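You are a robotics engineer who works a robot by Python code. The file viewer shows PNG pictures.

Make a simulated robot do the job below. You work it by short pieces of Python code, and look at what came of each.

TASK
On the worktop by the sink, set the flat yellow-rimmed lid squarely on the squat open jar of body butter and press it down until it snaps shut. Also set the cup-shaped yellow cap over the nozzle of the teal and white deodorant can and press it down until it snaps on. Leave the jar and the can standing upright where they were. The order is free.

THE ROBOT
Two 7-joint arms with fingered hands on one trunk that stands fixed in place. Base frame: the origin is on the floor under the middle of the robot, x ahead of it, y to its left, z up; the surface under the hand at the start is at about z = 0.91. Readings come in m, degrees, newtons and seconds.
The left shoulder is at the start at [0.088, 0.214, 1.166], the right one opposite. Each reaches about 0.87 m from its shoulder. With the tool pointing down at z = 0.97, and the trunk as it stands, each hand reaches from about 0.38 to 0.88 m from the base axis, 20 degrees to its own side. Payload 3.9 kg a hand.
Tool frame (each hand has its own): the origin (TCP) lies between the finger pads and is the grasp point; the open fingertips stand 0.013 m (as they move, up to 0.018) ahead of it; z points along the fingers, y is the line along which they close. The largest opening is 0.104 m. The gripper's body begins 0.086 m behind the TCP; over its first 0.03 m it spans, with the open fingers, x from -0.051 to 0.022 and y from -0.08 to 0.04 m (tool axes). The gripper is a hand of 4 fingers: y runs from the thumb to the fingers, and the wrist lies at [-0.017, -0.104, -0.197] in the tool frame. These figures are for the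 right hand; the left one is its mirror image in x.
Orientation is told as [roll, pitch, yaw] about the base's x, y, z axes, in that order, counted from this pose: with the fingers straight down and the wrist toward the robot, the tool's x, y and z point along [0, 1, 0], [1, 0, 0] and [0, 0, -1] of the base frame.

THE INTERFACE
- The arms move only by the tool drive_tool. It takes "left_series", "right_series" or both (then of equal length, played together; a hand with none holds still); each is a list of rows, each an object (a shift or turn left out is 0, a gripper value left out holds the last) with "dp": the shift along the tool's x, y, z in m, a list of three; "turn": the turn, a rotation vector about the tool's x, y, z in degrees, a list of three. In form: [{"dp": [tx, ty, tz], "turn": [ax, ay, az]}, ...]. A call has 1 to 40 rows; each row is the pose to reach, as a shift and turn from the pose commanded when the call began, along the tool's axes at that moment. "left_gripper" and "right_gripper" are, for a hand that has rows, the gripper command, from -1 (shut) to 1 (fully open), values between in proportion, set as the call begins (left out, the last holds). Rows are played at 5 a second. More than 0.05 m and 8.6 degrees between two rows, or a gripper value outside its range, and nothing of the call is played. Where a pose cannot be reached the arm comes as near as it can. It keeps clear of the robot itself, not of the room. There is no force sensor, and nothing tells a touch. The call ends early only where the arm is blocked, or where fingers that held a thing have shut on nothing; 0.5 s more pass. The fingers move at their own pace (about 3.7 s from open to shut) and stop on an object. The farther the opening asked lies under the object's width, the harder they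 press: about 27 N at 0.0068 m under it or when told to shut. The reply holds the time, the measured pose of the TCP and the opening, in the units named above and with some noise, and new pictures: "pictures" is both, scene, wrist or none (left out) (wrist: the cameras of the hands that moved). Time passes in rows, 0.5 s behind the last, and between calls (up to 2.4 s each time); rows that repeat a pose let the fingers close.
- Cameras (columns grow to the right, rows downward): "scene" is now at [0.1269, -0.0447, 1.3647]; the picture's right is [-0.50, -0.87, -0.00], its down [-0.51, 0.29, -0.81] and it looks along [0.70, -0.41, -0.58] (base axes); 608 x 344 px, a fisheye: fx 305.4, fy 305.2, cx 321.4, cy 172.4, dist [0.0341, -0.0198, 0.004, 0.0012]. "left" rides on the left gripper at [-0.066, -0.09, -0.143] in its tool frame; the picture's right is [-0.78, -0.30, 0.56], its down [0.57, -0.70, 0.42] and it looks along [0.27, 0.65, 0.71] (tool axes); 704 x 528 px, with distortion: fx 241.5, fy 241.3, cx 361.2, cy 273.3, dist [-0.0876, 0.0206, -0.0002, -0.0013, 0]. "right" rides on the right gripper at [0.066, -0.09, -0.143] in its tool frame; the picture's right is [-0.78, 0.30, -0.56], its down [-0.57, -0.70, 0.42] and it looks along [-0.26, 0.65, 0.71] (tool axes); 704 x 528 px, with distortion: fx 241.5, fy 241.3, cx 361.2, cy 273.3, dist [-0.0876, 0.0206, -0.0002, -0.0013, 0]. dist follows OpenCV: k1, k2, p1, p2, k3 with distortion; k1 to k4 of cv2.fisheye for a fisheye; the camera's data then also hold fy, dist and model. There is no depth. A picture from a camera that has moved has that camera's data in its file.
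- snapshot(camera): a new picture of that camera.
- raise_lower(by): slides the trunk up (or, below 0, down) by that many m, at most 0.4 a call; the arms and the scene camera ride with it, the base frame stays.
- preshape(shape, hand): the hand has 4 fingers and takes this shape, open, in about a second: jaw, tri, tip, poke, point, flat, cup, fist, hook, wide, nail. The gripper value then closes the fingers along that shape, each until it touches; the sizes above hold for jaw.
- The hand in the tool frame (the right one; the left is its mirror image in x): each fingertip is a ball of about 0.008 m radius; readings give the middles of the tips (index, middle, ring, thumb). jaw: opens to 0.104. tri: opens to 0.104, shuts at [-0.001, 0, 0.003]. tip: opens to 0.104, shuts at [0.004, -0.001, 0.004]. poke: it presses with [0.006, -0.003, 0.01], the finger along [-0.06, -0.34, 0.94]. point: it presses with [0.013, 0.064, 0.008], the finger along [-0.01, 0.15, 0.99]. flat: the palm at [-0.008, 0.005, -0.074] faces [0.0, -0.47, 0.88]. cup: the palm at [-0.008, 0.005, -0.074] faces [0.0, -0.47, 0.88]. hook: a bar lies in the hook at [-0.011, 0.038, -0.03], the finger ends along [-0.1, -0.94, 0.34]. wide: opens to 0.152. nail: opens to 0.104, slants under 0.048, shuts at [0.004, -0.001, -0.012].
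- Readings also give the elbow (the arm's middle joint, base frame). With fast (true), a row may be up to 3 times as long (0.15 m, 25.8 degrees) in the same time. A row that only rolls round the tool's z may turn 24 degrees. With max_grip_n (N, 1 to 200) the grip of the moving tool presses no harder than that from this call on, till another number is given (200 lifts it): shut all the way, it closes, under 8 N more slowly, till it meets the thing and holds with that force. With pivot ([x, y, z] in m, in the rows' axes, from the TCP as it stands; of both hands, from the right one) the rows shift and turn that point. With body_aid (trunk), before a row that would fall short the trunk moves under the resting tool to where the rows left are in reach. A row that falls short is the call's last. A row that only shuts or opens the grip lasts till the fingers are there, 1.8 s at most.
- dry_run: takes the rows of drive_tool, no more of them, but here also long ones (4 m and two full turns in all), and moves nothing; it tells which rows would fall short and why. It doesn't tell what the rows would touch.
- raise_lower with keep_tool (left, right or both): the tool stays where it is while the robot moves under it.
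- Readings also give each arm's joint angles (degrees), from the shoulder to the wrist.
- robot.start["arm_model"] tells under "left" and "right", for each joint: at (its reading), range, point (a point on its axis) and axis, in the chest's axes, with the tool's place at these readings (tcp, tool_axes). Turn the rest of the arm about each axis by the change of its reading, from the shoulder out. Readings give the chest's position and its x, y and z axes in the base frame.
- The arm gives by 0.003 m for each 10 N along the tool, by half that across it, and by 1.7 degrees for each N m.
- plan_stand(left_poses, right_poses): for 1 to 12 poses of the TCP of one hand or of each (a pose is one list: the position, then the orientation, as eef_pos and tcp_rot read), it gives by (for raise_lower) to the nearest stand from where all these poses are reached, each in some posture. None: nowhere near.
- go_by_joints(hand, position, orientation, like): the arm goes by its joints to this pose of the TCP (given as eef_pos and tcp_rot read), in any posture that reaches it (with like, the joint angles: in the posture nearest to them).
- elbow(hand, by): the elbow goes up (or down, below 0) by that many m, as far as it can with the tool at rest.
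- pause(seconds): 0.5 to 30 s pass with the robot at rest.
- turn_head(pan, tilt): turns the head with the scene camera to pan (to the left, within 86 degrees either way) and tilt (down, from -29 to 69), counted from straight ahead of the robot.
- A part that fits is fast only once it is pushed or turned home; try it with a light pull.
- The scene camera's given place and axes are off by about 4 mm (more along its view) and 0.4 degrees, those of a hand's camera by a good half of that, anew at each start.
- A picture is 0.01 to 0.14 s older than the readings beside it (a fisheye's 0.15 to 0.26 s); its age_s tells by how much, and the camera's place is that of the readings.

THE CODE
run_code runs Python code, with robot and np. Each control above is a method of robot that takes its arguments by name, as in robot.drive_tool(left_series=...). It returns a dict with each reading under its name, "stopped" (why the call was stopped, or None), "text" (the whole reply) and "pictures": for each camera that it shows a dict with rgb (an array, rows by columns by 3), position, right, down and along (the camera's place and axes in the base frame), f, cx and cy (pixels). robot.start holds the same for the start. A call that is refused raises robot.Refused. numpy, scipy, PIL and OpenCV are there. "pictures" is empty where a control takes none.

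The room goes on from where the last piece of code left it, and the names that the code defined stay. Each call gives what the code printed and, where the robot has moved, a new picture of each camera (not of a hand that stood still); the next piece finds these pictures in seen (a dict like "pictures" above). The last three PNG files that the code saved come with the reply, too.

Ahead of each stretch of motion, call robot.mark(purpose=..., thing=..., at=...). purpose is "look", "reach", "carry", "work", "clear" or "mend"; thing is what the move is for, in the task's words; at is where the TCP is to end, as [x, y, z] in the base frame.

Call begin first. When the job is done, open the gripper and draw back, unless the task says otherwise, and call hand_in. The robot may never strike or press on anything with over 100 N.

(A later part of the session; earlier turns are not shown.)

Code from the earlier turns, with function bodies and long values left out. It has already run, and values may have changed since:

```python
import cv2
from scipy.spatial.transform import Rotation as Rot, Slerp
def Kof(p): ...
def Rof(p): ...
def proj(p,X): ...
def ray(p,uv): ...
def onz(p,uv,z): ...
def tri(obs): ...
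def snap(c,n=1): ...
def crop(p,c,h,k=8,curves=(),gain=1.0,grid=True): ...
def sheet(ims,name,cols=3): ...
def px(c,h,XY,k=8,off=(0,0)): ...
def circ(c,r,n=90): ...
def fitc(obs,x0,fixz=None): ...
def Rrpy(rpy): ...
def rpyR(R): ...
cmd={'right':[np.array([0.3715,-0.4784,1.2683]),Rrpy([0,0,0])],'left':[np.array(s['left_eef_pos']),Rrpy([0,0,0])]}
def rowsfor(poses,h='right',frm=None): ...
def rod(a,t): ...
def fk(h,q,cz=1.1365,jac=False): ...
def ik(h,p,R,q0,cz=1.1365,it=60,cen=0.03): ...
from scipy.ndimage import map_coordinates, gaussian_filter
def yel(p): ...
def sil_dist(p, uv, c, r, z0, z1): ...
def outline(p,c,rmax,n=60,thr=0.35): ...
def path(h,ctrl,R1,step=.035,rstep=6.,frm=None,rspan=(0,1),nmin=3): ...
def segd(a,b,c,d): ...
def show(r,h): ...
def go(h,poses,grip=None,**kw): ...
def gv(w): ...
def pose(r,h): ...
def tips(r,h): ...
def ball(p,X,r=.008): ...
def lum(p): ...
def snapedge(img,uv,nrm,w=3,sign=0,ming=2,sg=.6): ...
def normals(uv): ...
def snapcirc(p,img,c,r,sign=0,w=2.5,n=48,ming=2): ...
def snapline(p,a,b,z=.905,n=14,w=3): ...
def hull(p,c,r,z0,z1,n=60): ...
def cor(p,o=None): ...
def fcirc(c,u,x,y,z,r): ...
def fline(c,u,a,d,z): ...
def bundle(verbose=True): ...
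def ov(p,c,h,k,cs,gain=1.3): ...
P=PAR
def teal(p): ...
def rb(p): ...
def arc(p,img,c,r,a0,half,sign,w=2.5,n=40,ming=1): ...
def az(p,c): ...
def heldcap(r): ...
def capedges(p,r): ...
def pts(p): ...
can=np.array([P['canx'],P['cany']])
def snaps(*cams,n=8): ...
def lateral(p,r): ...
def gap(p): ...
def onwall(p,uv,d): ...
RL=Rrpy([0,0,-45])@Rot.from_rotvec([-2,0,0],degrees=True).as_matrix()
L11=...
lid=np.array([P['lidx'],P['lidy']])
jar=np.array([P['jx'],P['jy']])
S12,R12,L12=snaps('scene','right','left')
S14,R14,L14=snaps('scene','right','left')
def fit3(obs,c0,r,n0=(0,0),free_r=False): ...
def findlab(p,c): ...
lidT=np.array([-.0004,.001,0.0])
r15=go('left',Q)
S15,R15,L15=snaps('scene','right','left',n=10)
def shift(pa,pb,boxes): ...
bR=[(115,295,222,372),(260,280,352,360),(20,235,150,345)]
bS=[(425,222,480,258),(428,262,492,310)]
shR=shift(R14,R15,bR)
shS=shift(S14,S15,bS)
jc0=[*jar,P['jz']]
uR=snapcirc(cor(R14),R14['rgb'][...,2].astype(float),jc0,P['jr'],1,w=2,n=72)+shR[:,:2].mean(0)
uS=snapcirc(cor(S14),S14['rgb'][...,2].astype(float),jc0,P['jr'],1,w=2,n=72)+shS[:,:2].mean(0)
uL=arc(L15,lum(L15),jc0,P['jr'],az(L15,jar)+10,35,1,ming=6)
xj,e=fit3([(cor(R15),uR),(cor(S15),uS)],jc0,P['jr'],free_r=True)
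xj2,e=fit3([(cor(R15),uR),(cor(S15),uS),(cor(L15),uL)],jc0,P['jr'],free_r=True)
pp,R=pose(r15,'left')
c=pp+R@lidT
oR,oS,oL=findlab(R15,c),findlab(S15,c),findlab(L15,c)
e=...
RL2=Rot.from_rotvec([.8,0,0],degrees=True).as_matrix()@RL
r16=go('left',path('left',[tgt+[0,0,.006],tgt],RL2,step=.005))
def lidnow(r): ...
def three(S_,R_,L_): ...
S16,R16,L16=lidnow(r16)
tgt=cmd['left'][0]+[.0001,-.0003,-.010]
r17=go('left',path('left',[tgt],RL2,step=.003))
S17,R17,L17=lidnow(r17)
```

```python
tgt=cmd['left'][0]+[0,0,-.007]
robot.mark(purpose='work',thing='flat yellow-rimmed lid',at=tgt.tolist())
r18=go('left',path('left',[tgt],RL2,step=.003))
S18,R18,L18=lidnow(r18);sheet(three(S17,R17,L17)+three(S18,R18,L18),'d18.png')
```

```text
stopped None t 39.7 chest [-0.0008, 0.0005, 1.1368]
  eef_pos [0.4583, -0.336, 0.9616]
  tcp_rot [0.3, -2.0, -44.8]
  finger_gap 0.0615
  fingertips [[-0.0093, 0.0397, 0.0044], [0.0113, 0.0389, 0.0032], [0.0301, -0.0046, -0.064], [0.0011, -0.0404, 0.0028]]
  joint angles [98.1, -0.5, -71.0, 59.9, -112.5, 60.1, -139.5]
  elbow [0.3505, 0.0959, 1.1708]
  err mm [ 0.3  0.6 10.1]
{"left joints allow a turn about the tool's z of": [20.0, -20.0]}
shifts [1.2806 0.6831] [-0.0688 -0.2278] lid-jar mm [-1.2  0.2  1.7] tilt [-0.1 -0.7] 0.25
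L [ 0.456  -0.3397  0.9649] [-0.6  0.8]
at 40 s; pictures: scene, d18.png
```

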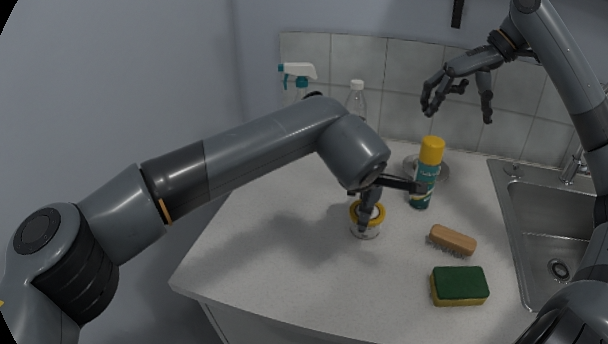

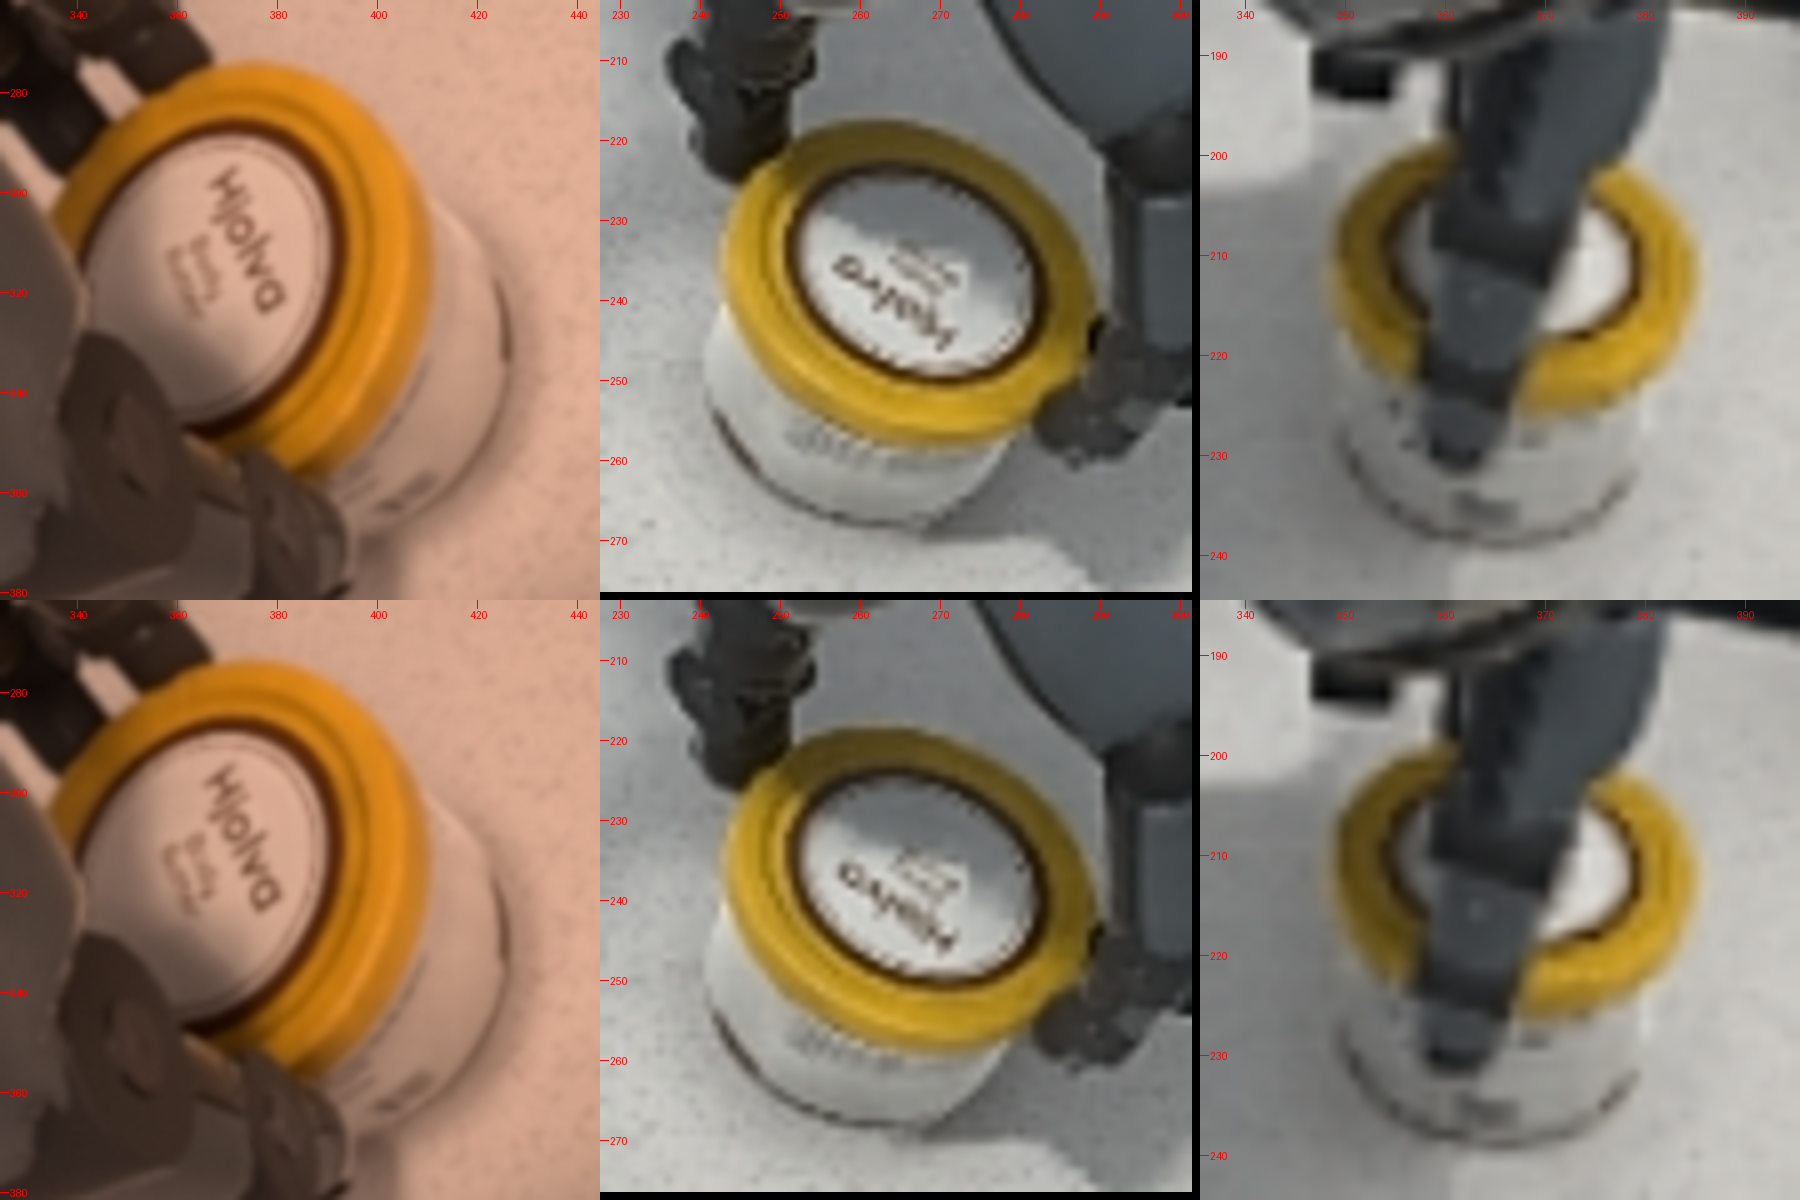

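```python
tgt=cmd['left'][0]+[0,0,-.0035]
robot.mark(purpose='work',thing='flat yellow-rimmed lid',at=tgt.tolist())
r19=go('left',path('left',[tgt],RL2,step=.003,nmin=2))
S19,R19,L19=lidnow(r19);sheet(three(S18,R18,L18)+three(S19,R19,L19),'d19.png')
```

```text
stopped None t 40.4 chest [-0.0017, 0.0022, 1.1359]
  eef_pos [0.4587, -0.3371, 0.9595]
  tcp_rot [0.3, -2.2, -44.9]
  finger_gap 0.061
  fingertips [[-0.0101, 0.0403, 0.0033], [0.0113, 0.0389, 0.0032], [0.0301, -0.0046, -0.064], [0.0011, -0.0404, 0.0028]]
  joint angles [97.9, -0.6, -71.2, 59.8, -112.7, 59.7, -139.4]
  elbow [0.3522, 0.0916, 1.1684]
  err mm [ 0.7 -0.5 11.5]
{"left joints allow a turn about the tool's z of": [20.0, -20.0]}
shifts [1.7517 0.9707] [-0.2077 -0.3297] lid-jar mm [-1.7  0.2  1.4] tilt [-1.5 -0.2] 0.28
L [ 0.455  -0.339   0.9628] [-0.6  1. ]
at 40 s; pictures: scene, d19.png
```

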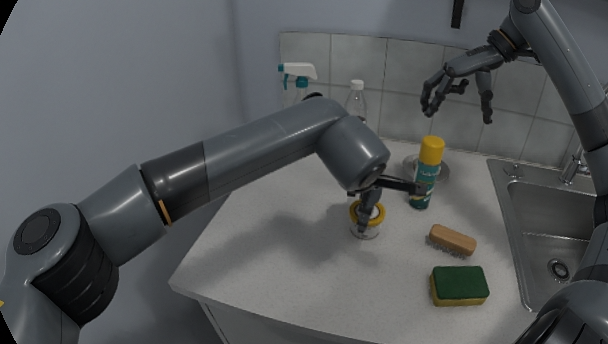

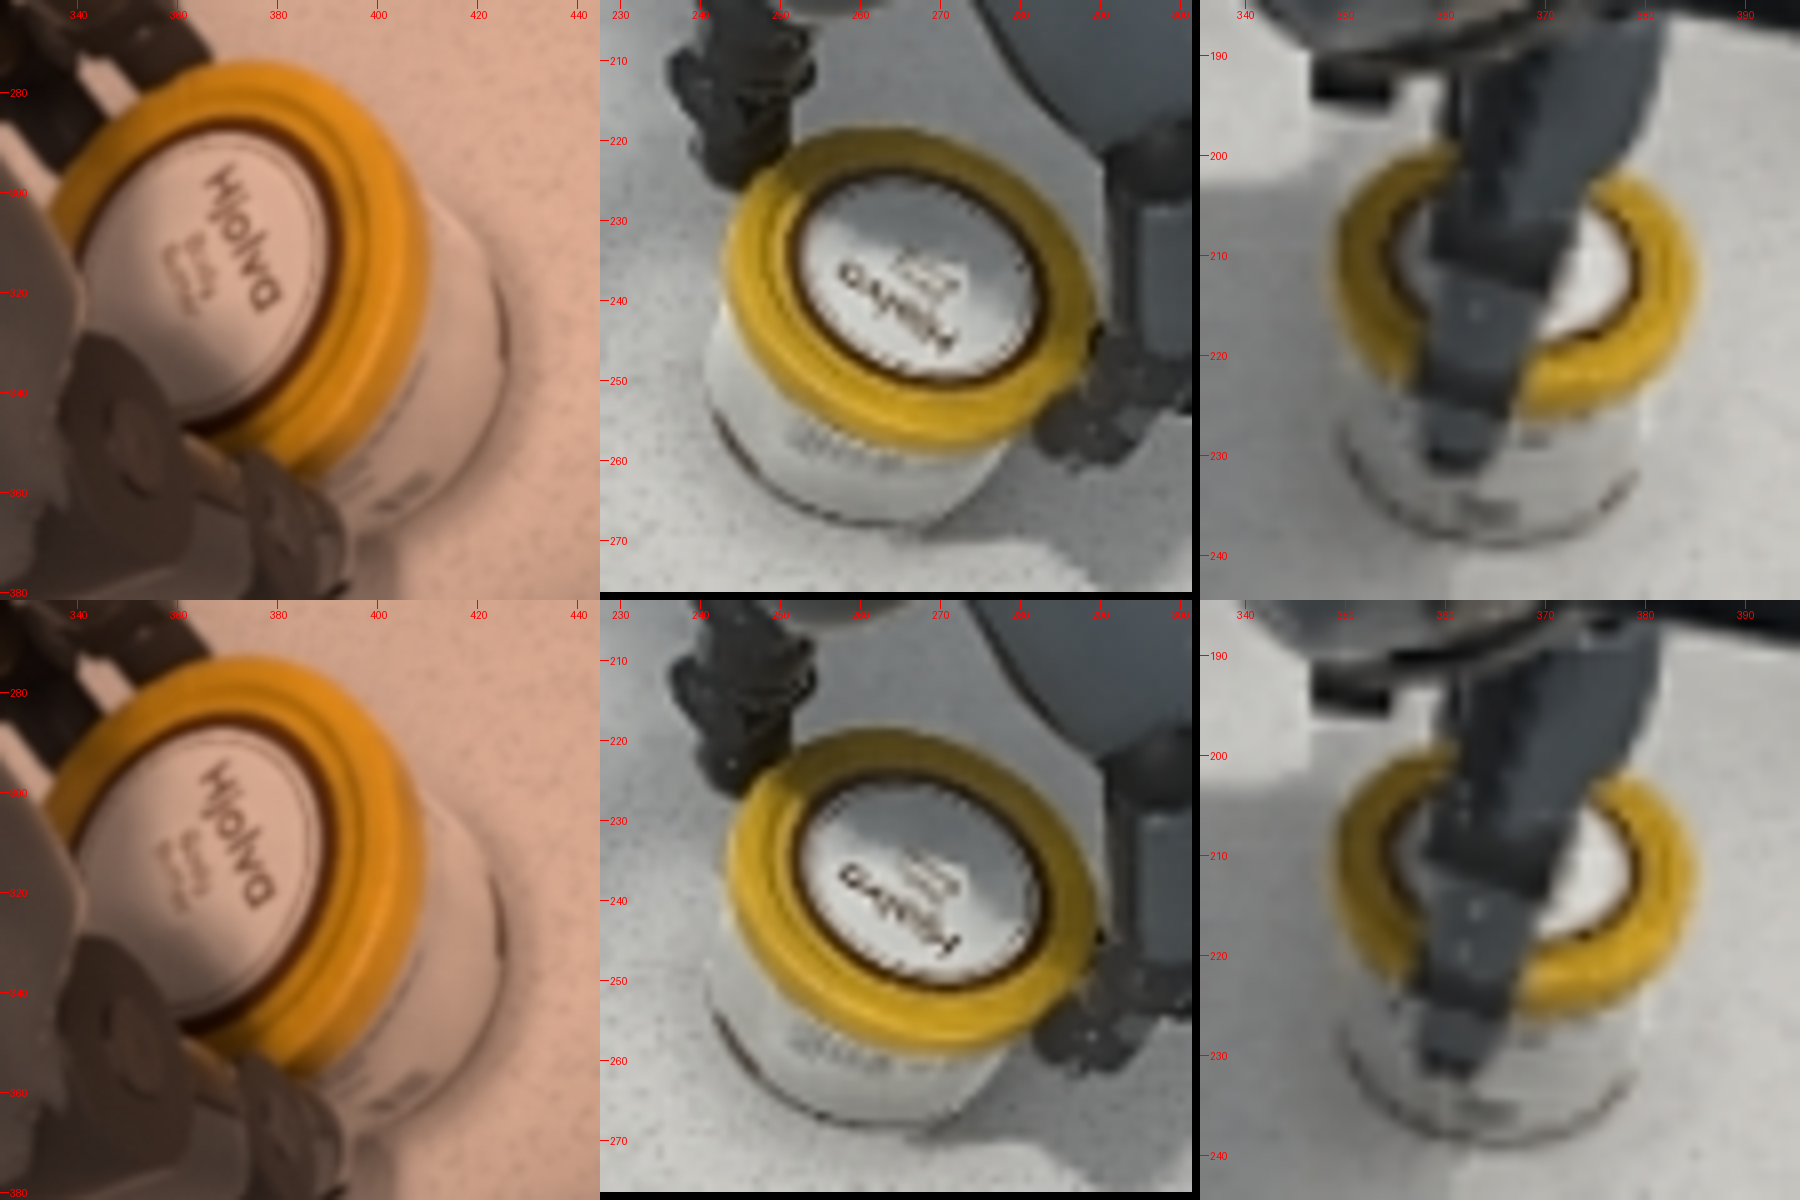

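```python
tgt=np.r_[cmd['left'][0][:2],.971]
robot.mark(purpose='work',thing='flat yellow-rimmed lid',at=tgt.tolist())
r20=go('left',path('left',[tgt],RL2,step=.007))
S20,R20,L20=lidnow(r20);sheet(three(S19,R19,L19)+three(S20,R20,L20),'d20.png')
```

```text
stopped None t 41.9 chest [-0.0003, 0.0008, 1.1366]
  eef_pos [0.4592, -0.3362, 0.9701]
  tcp_rot [0.4, -1.3, -45.0]
  finger_gap 0.0599
  fingertips [[-0.0097, 0.0405, 0.0039], [0.0113, 0.0389, 0.0032], [0.0297, -0.0041, -0.064], [0.002, -0.0402, 0.0034]]
  joint angles [99.0, -0.3, -70.3, 59.6, -111.4, 61.2, -140.3]
  elbow [0.3525, 0.0931, 1.1767]
  err mm [ 1.2  0.4 -0.9]
{"left joints allow a turn about the tool's z of": [20.0, -20.0]}
shifts [-0.0391 -0.0225] [0.045  0.0033] lid-jar mm [-0.3  0.4 10.6] tilt [-1.7 -0.6] 0.27
L [ 0.4562 -0.339   0.9738] [0.1 0. ]
at 42 s; pictures: scene, left, d20.png
```

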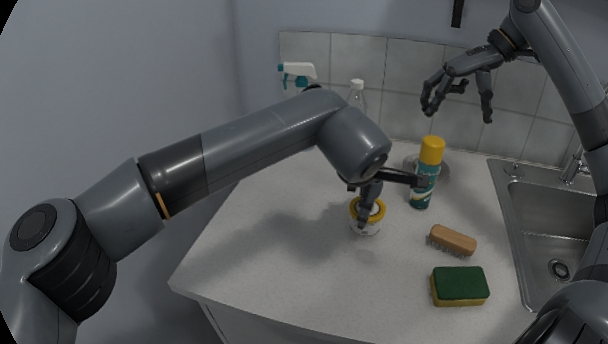

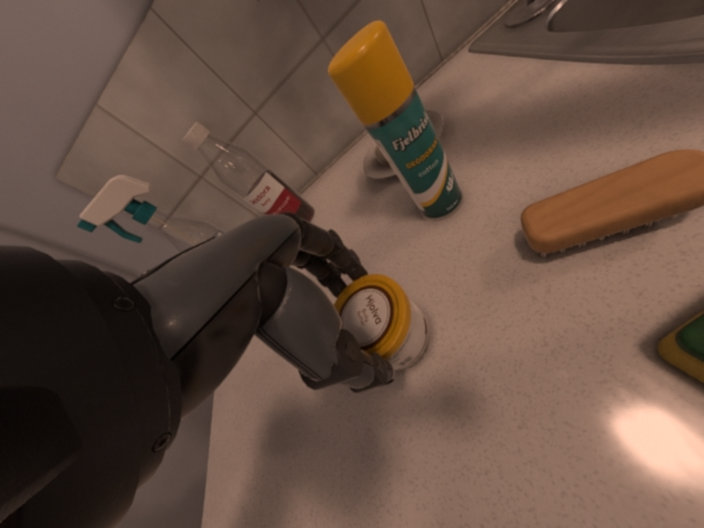

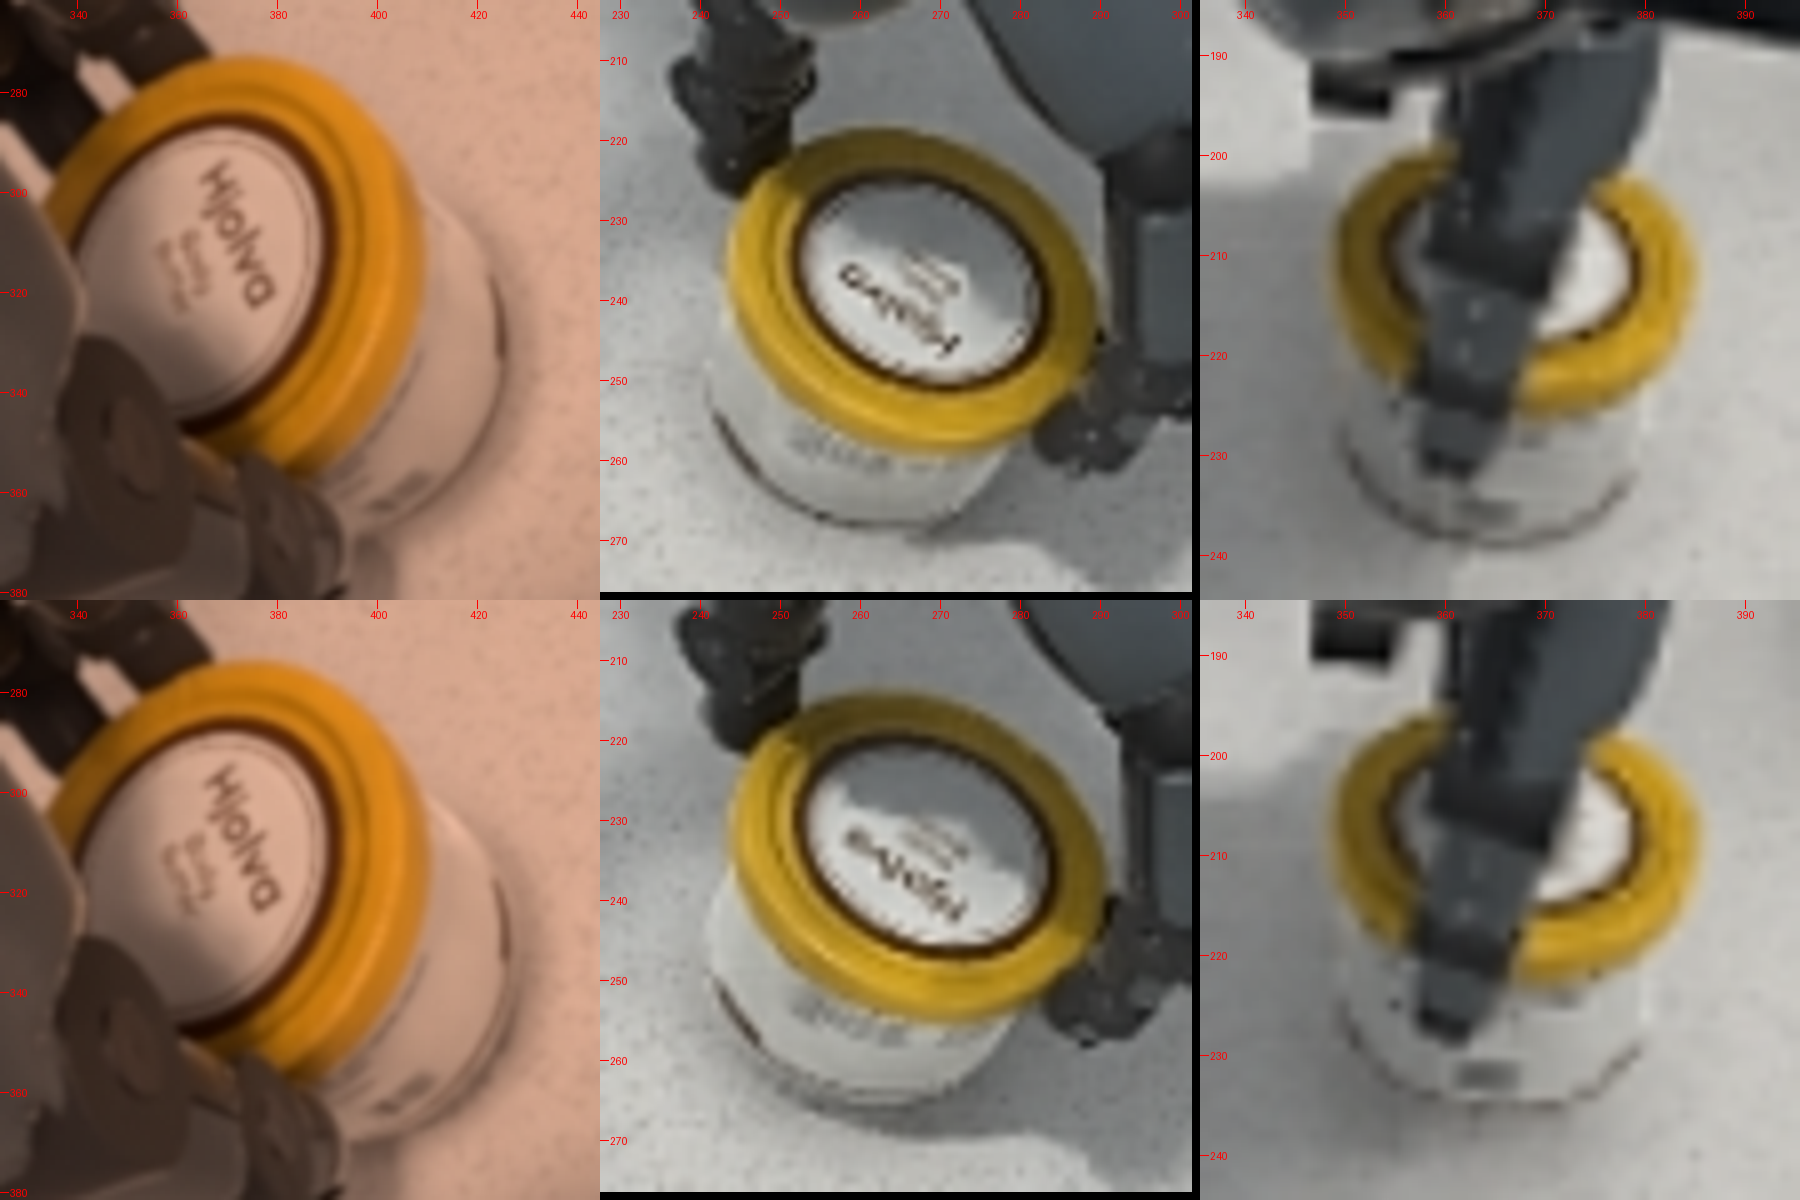

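```python
tgt=np.r_[cmd['left'][0][:2],.961]
robot.mark(purpose='carry',thing='jar of body butter',at=tgt.tolist())
r21=go('left',path('left',[tgt],RL2,step=.005))
parkL=np.array([.445,-.27,1.07])
robot.mark(purpose='clear',thing='flat yellow-rimmed lid',at=parkL.tolist())
r=go('left',[(tgt+[0,0,.0005],RL2)]*4,grip=gv(.096))
if r['left_finger_gap']>.08:
    r22=go('left',path('left',[tgt+[0,0,.05],tgt+[0,.01,.08],parkL],RL2,step=.03),grip=1)
    S22,R22,L22=snaps('scene','right','left',n=10)
    c=np.r_[jar,.9635]
    a=shift(R15,R22,bR)[:,:2].mean(0);b=shift(S15,S22,bS)[:,:2].mean(0)
    x,e=fit3([(cor(R15),findlab(R22,c)[1]-a),(cor(S15),findlab(S22,c)[1]-b)],c,P['labr'],free_r=True);print('lid-jar mm',((x[:3]-xj[:3])*1e3).round(1),'tilt',np.degrees(x[3:5]).round(1))
    x,e=fit3([findlab(L22,c)],c,P['labr']);print('L',x[:3],np.degrees(x[3:5]).round(1))
    sheet([crop(p,proj(cor(p),[*jar,.945])[0],40,7,gain=1.4) for p in(L22,R22,S22)]+[crop(p,proj(cor(p),[*can,1.01])[0],56,5,gain=1.4) for p in(L22,R22,S22)],'d22.png')
```

```text
stopped None t 43.0 chest [-0.0006, 0.001, 1.1367]
  eef_pos [0.4581, -0.3368, 0.9605]
  tcp_rot [0.4, -1.3, -45.0]
  finger_gap 0.0599
  fingertips [[-0.0097, 0.0405, 0.0039], [0.0113, 0.0389, 0.0032], [0.0297, -0.0041, -0.064], [0.002, -0.0402, 0.0034]]
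  joint angles [98.4, -0.4, -71.1, 59.9, -111.9, 60.4, -139.7]
  elbow [0.3527, 0.092, 1.1721]
  err mm [ 0.1 -0.2 -0.5]
{"left joints allow a turn about the tool's z of": [20.0, -20.0]}
stopped None t 44.9 chest [-0.0005, 0.001, 1.1366]
  eef_pos [0.4582, -0.3371, 0.9603]
  tcp_rot [0.4, -1.3, -45.0]
  finger_gap 0.0928
  fingertips [[-0.0128, 0.0564, 0.0041], [0.0107, 0.0557, 0.004], [0.0302, -0.0077, -0.0535], [0.0015, -0.0564, 0.0023]]
  joint angles [98.4, -0.5, -71.1, 59.8, -111.9, 60.5, -139.8]
  elbow [0.3542, 0.0902, 1.1704]
  err mm [ 0.2 -0.5 -1.2]
{"left joints allow a turn about the tool's z of": [20.0, -20.0]}
stopped None t 46.8 chest [0.0013, -0.0002, 1.1373]
  eef_pos [0.446, -0.2692, 1.0686]
  tcp_rot [0.3, -1.6, -45.0]
  finger_gap 0.097
  fingertips [[-0.0117, 0.0586, 0.0035], [0.0112, 0.0604, 0.0038], [0.0302, -0.0077, -0.0535], [-0.0001, -0.0593, 0.001]]
  joint angles [101.9, 14.9, -63.2, 76.5, -106.2, 71.2, -139.4]
  elbow [0.3698, 0.1594, 1.2194]
  err mm [ 1.   0.8 -1.4]
{"left joints allow a turn about the tool's z of": [20.0, -50.0]}
lid-jar mm [-0.7  1.1  1.6] tilt [ 0.7 -0.8]
L [ 0.4546 -0.3367  0.9692] [ 0.3 -0.5]
at 48 s; pictures: scene, left, d22.png
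```

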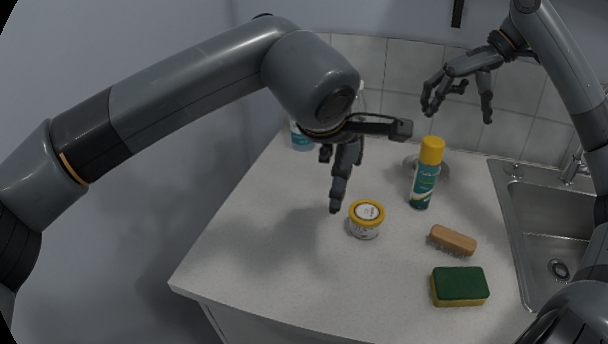

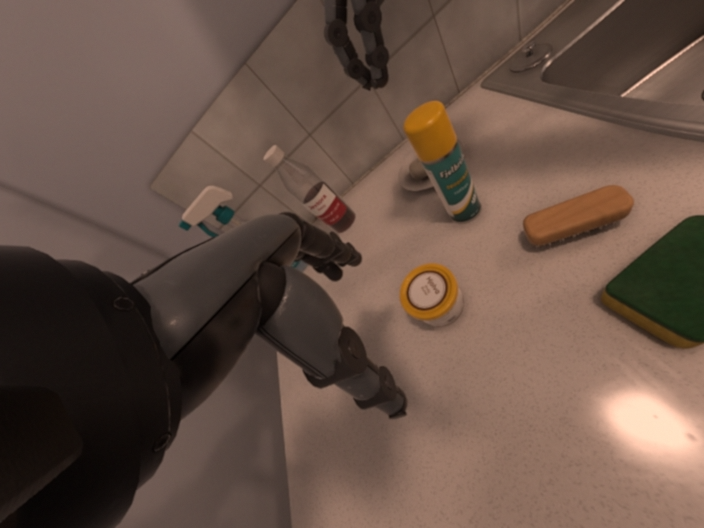

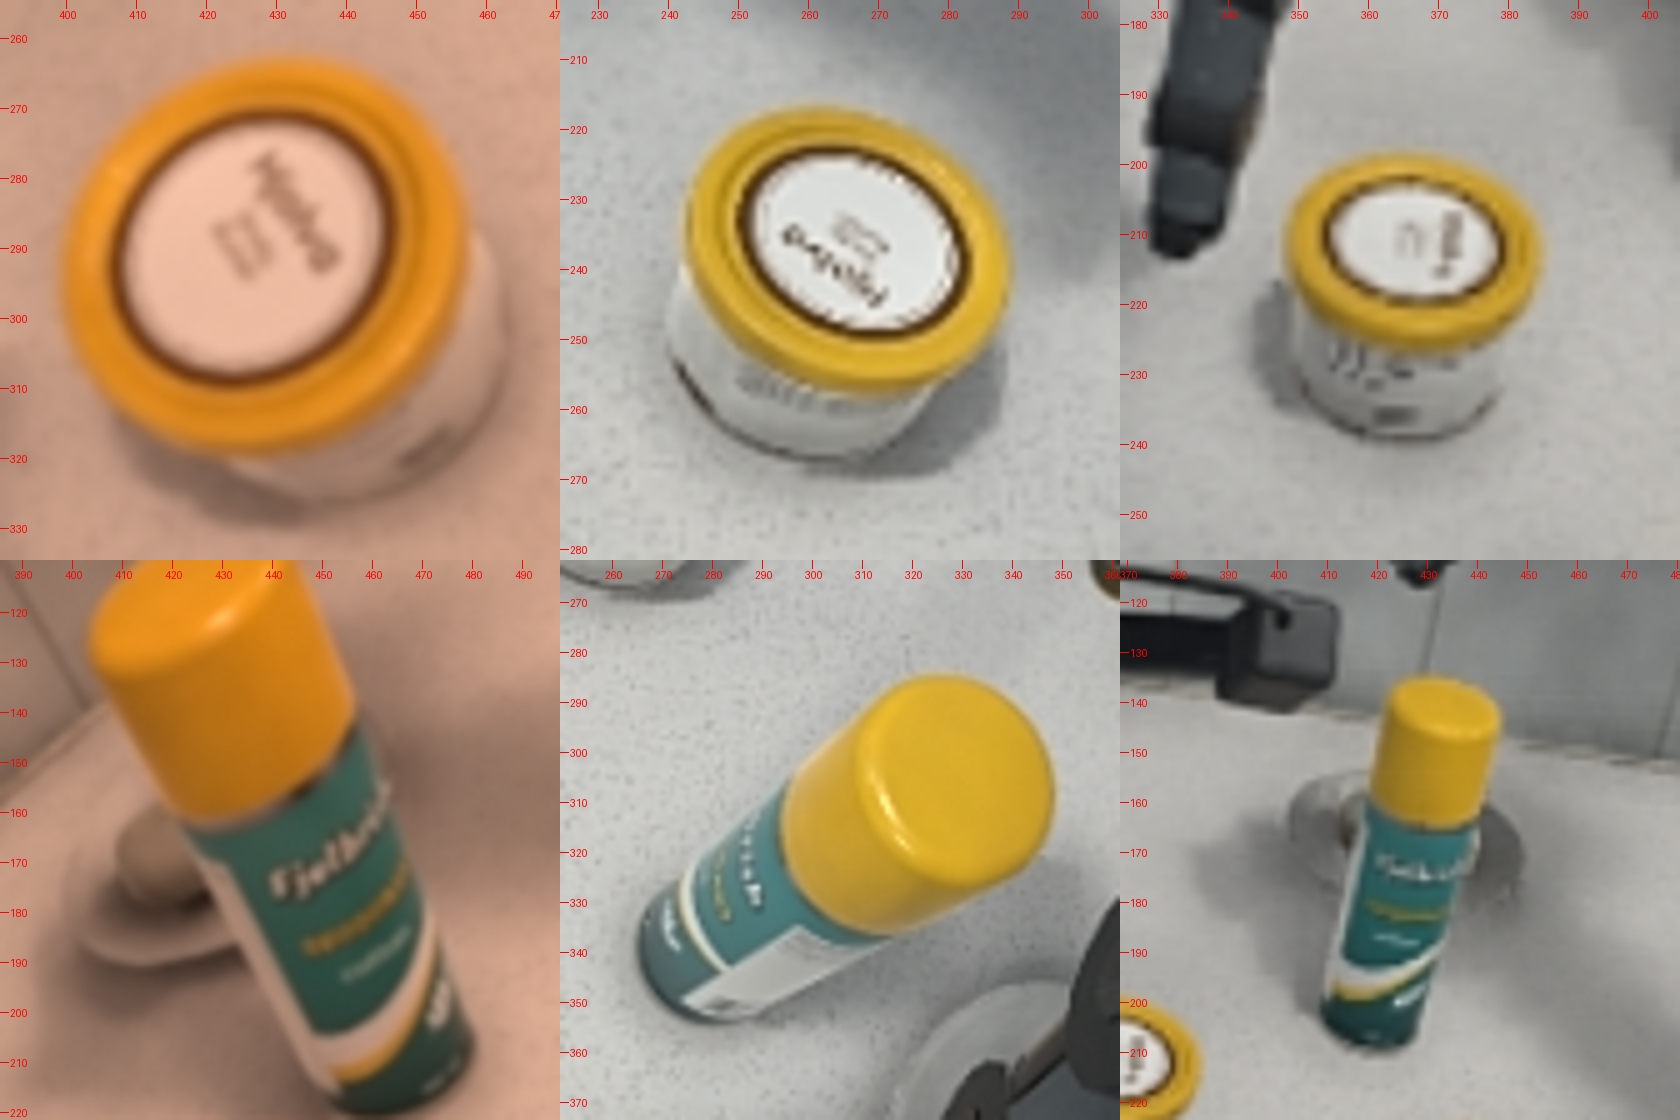

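Request:
hand_in()

```text
Handed in.
```

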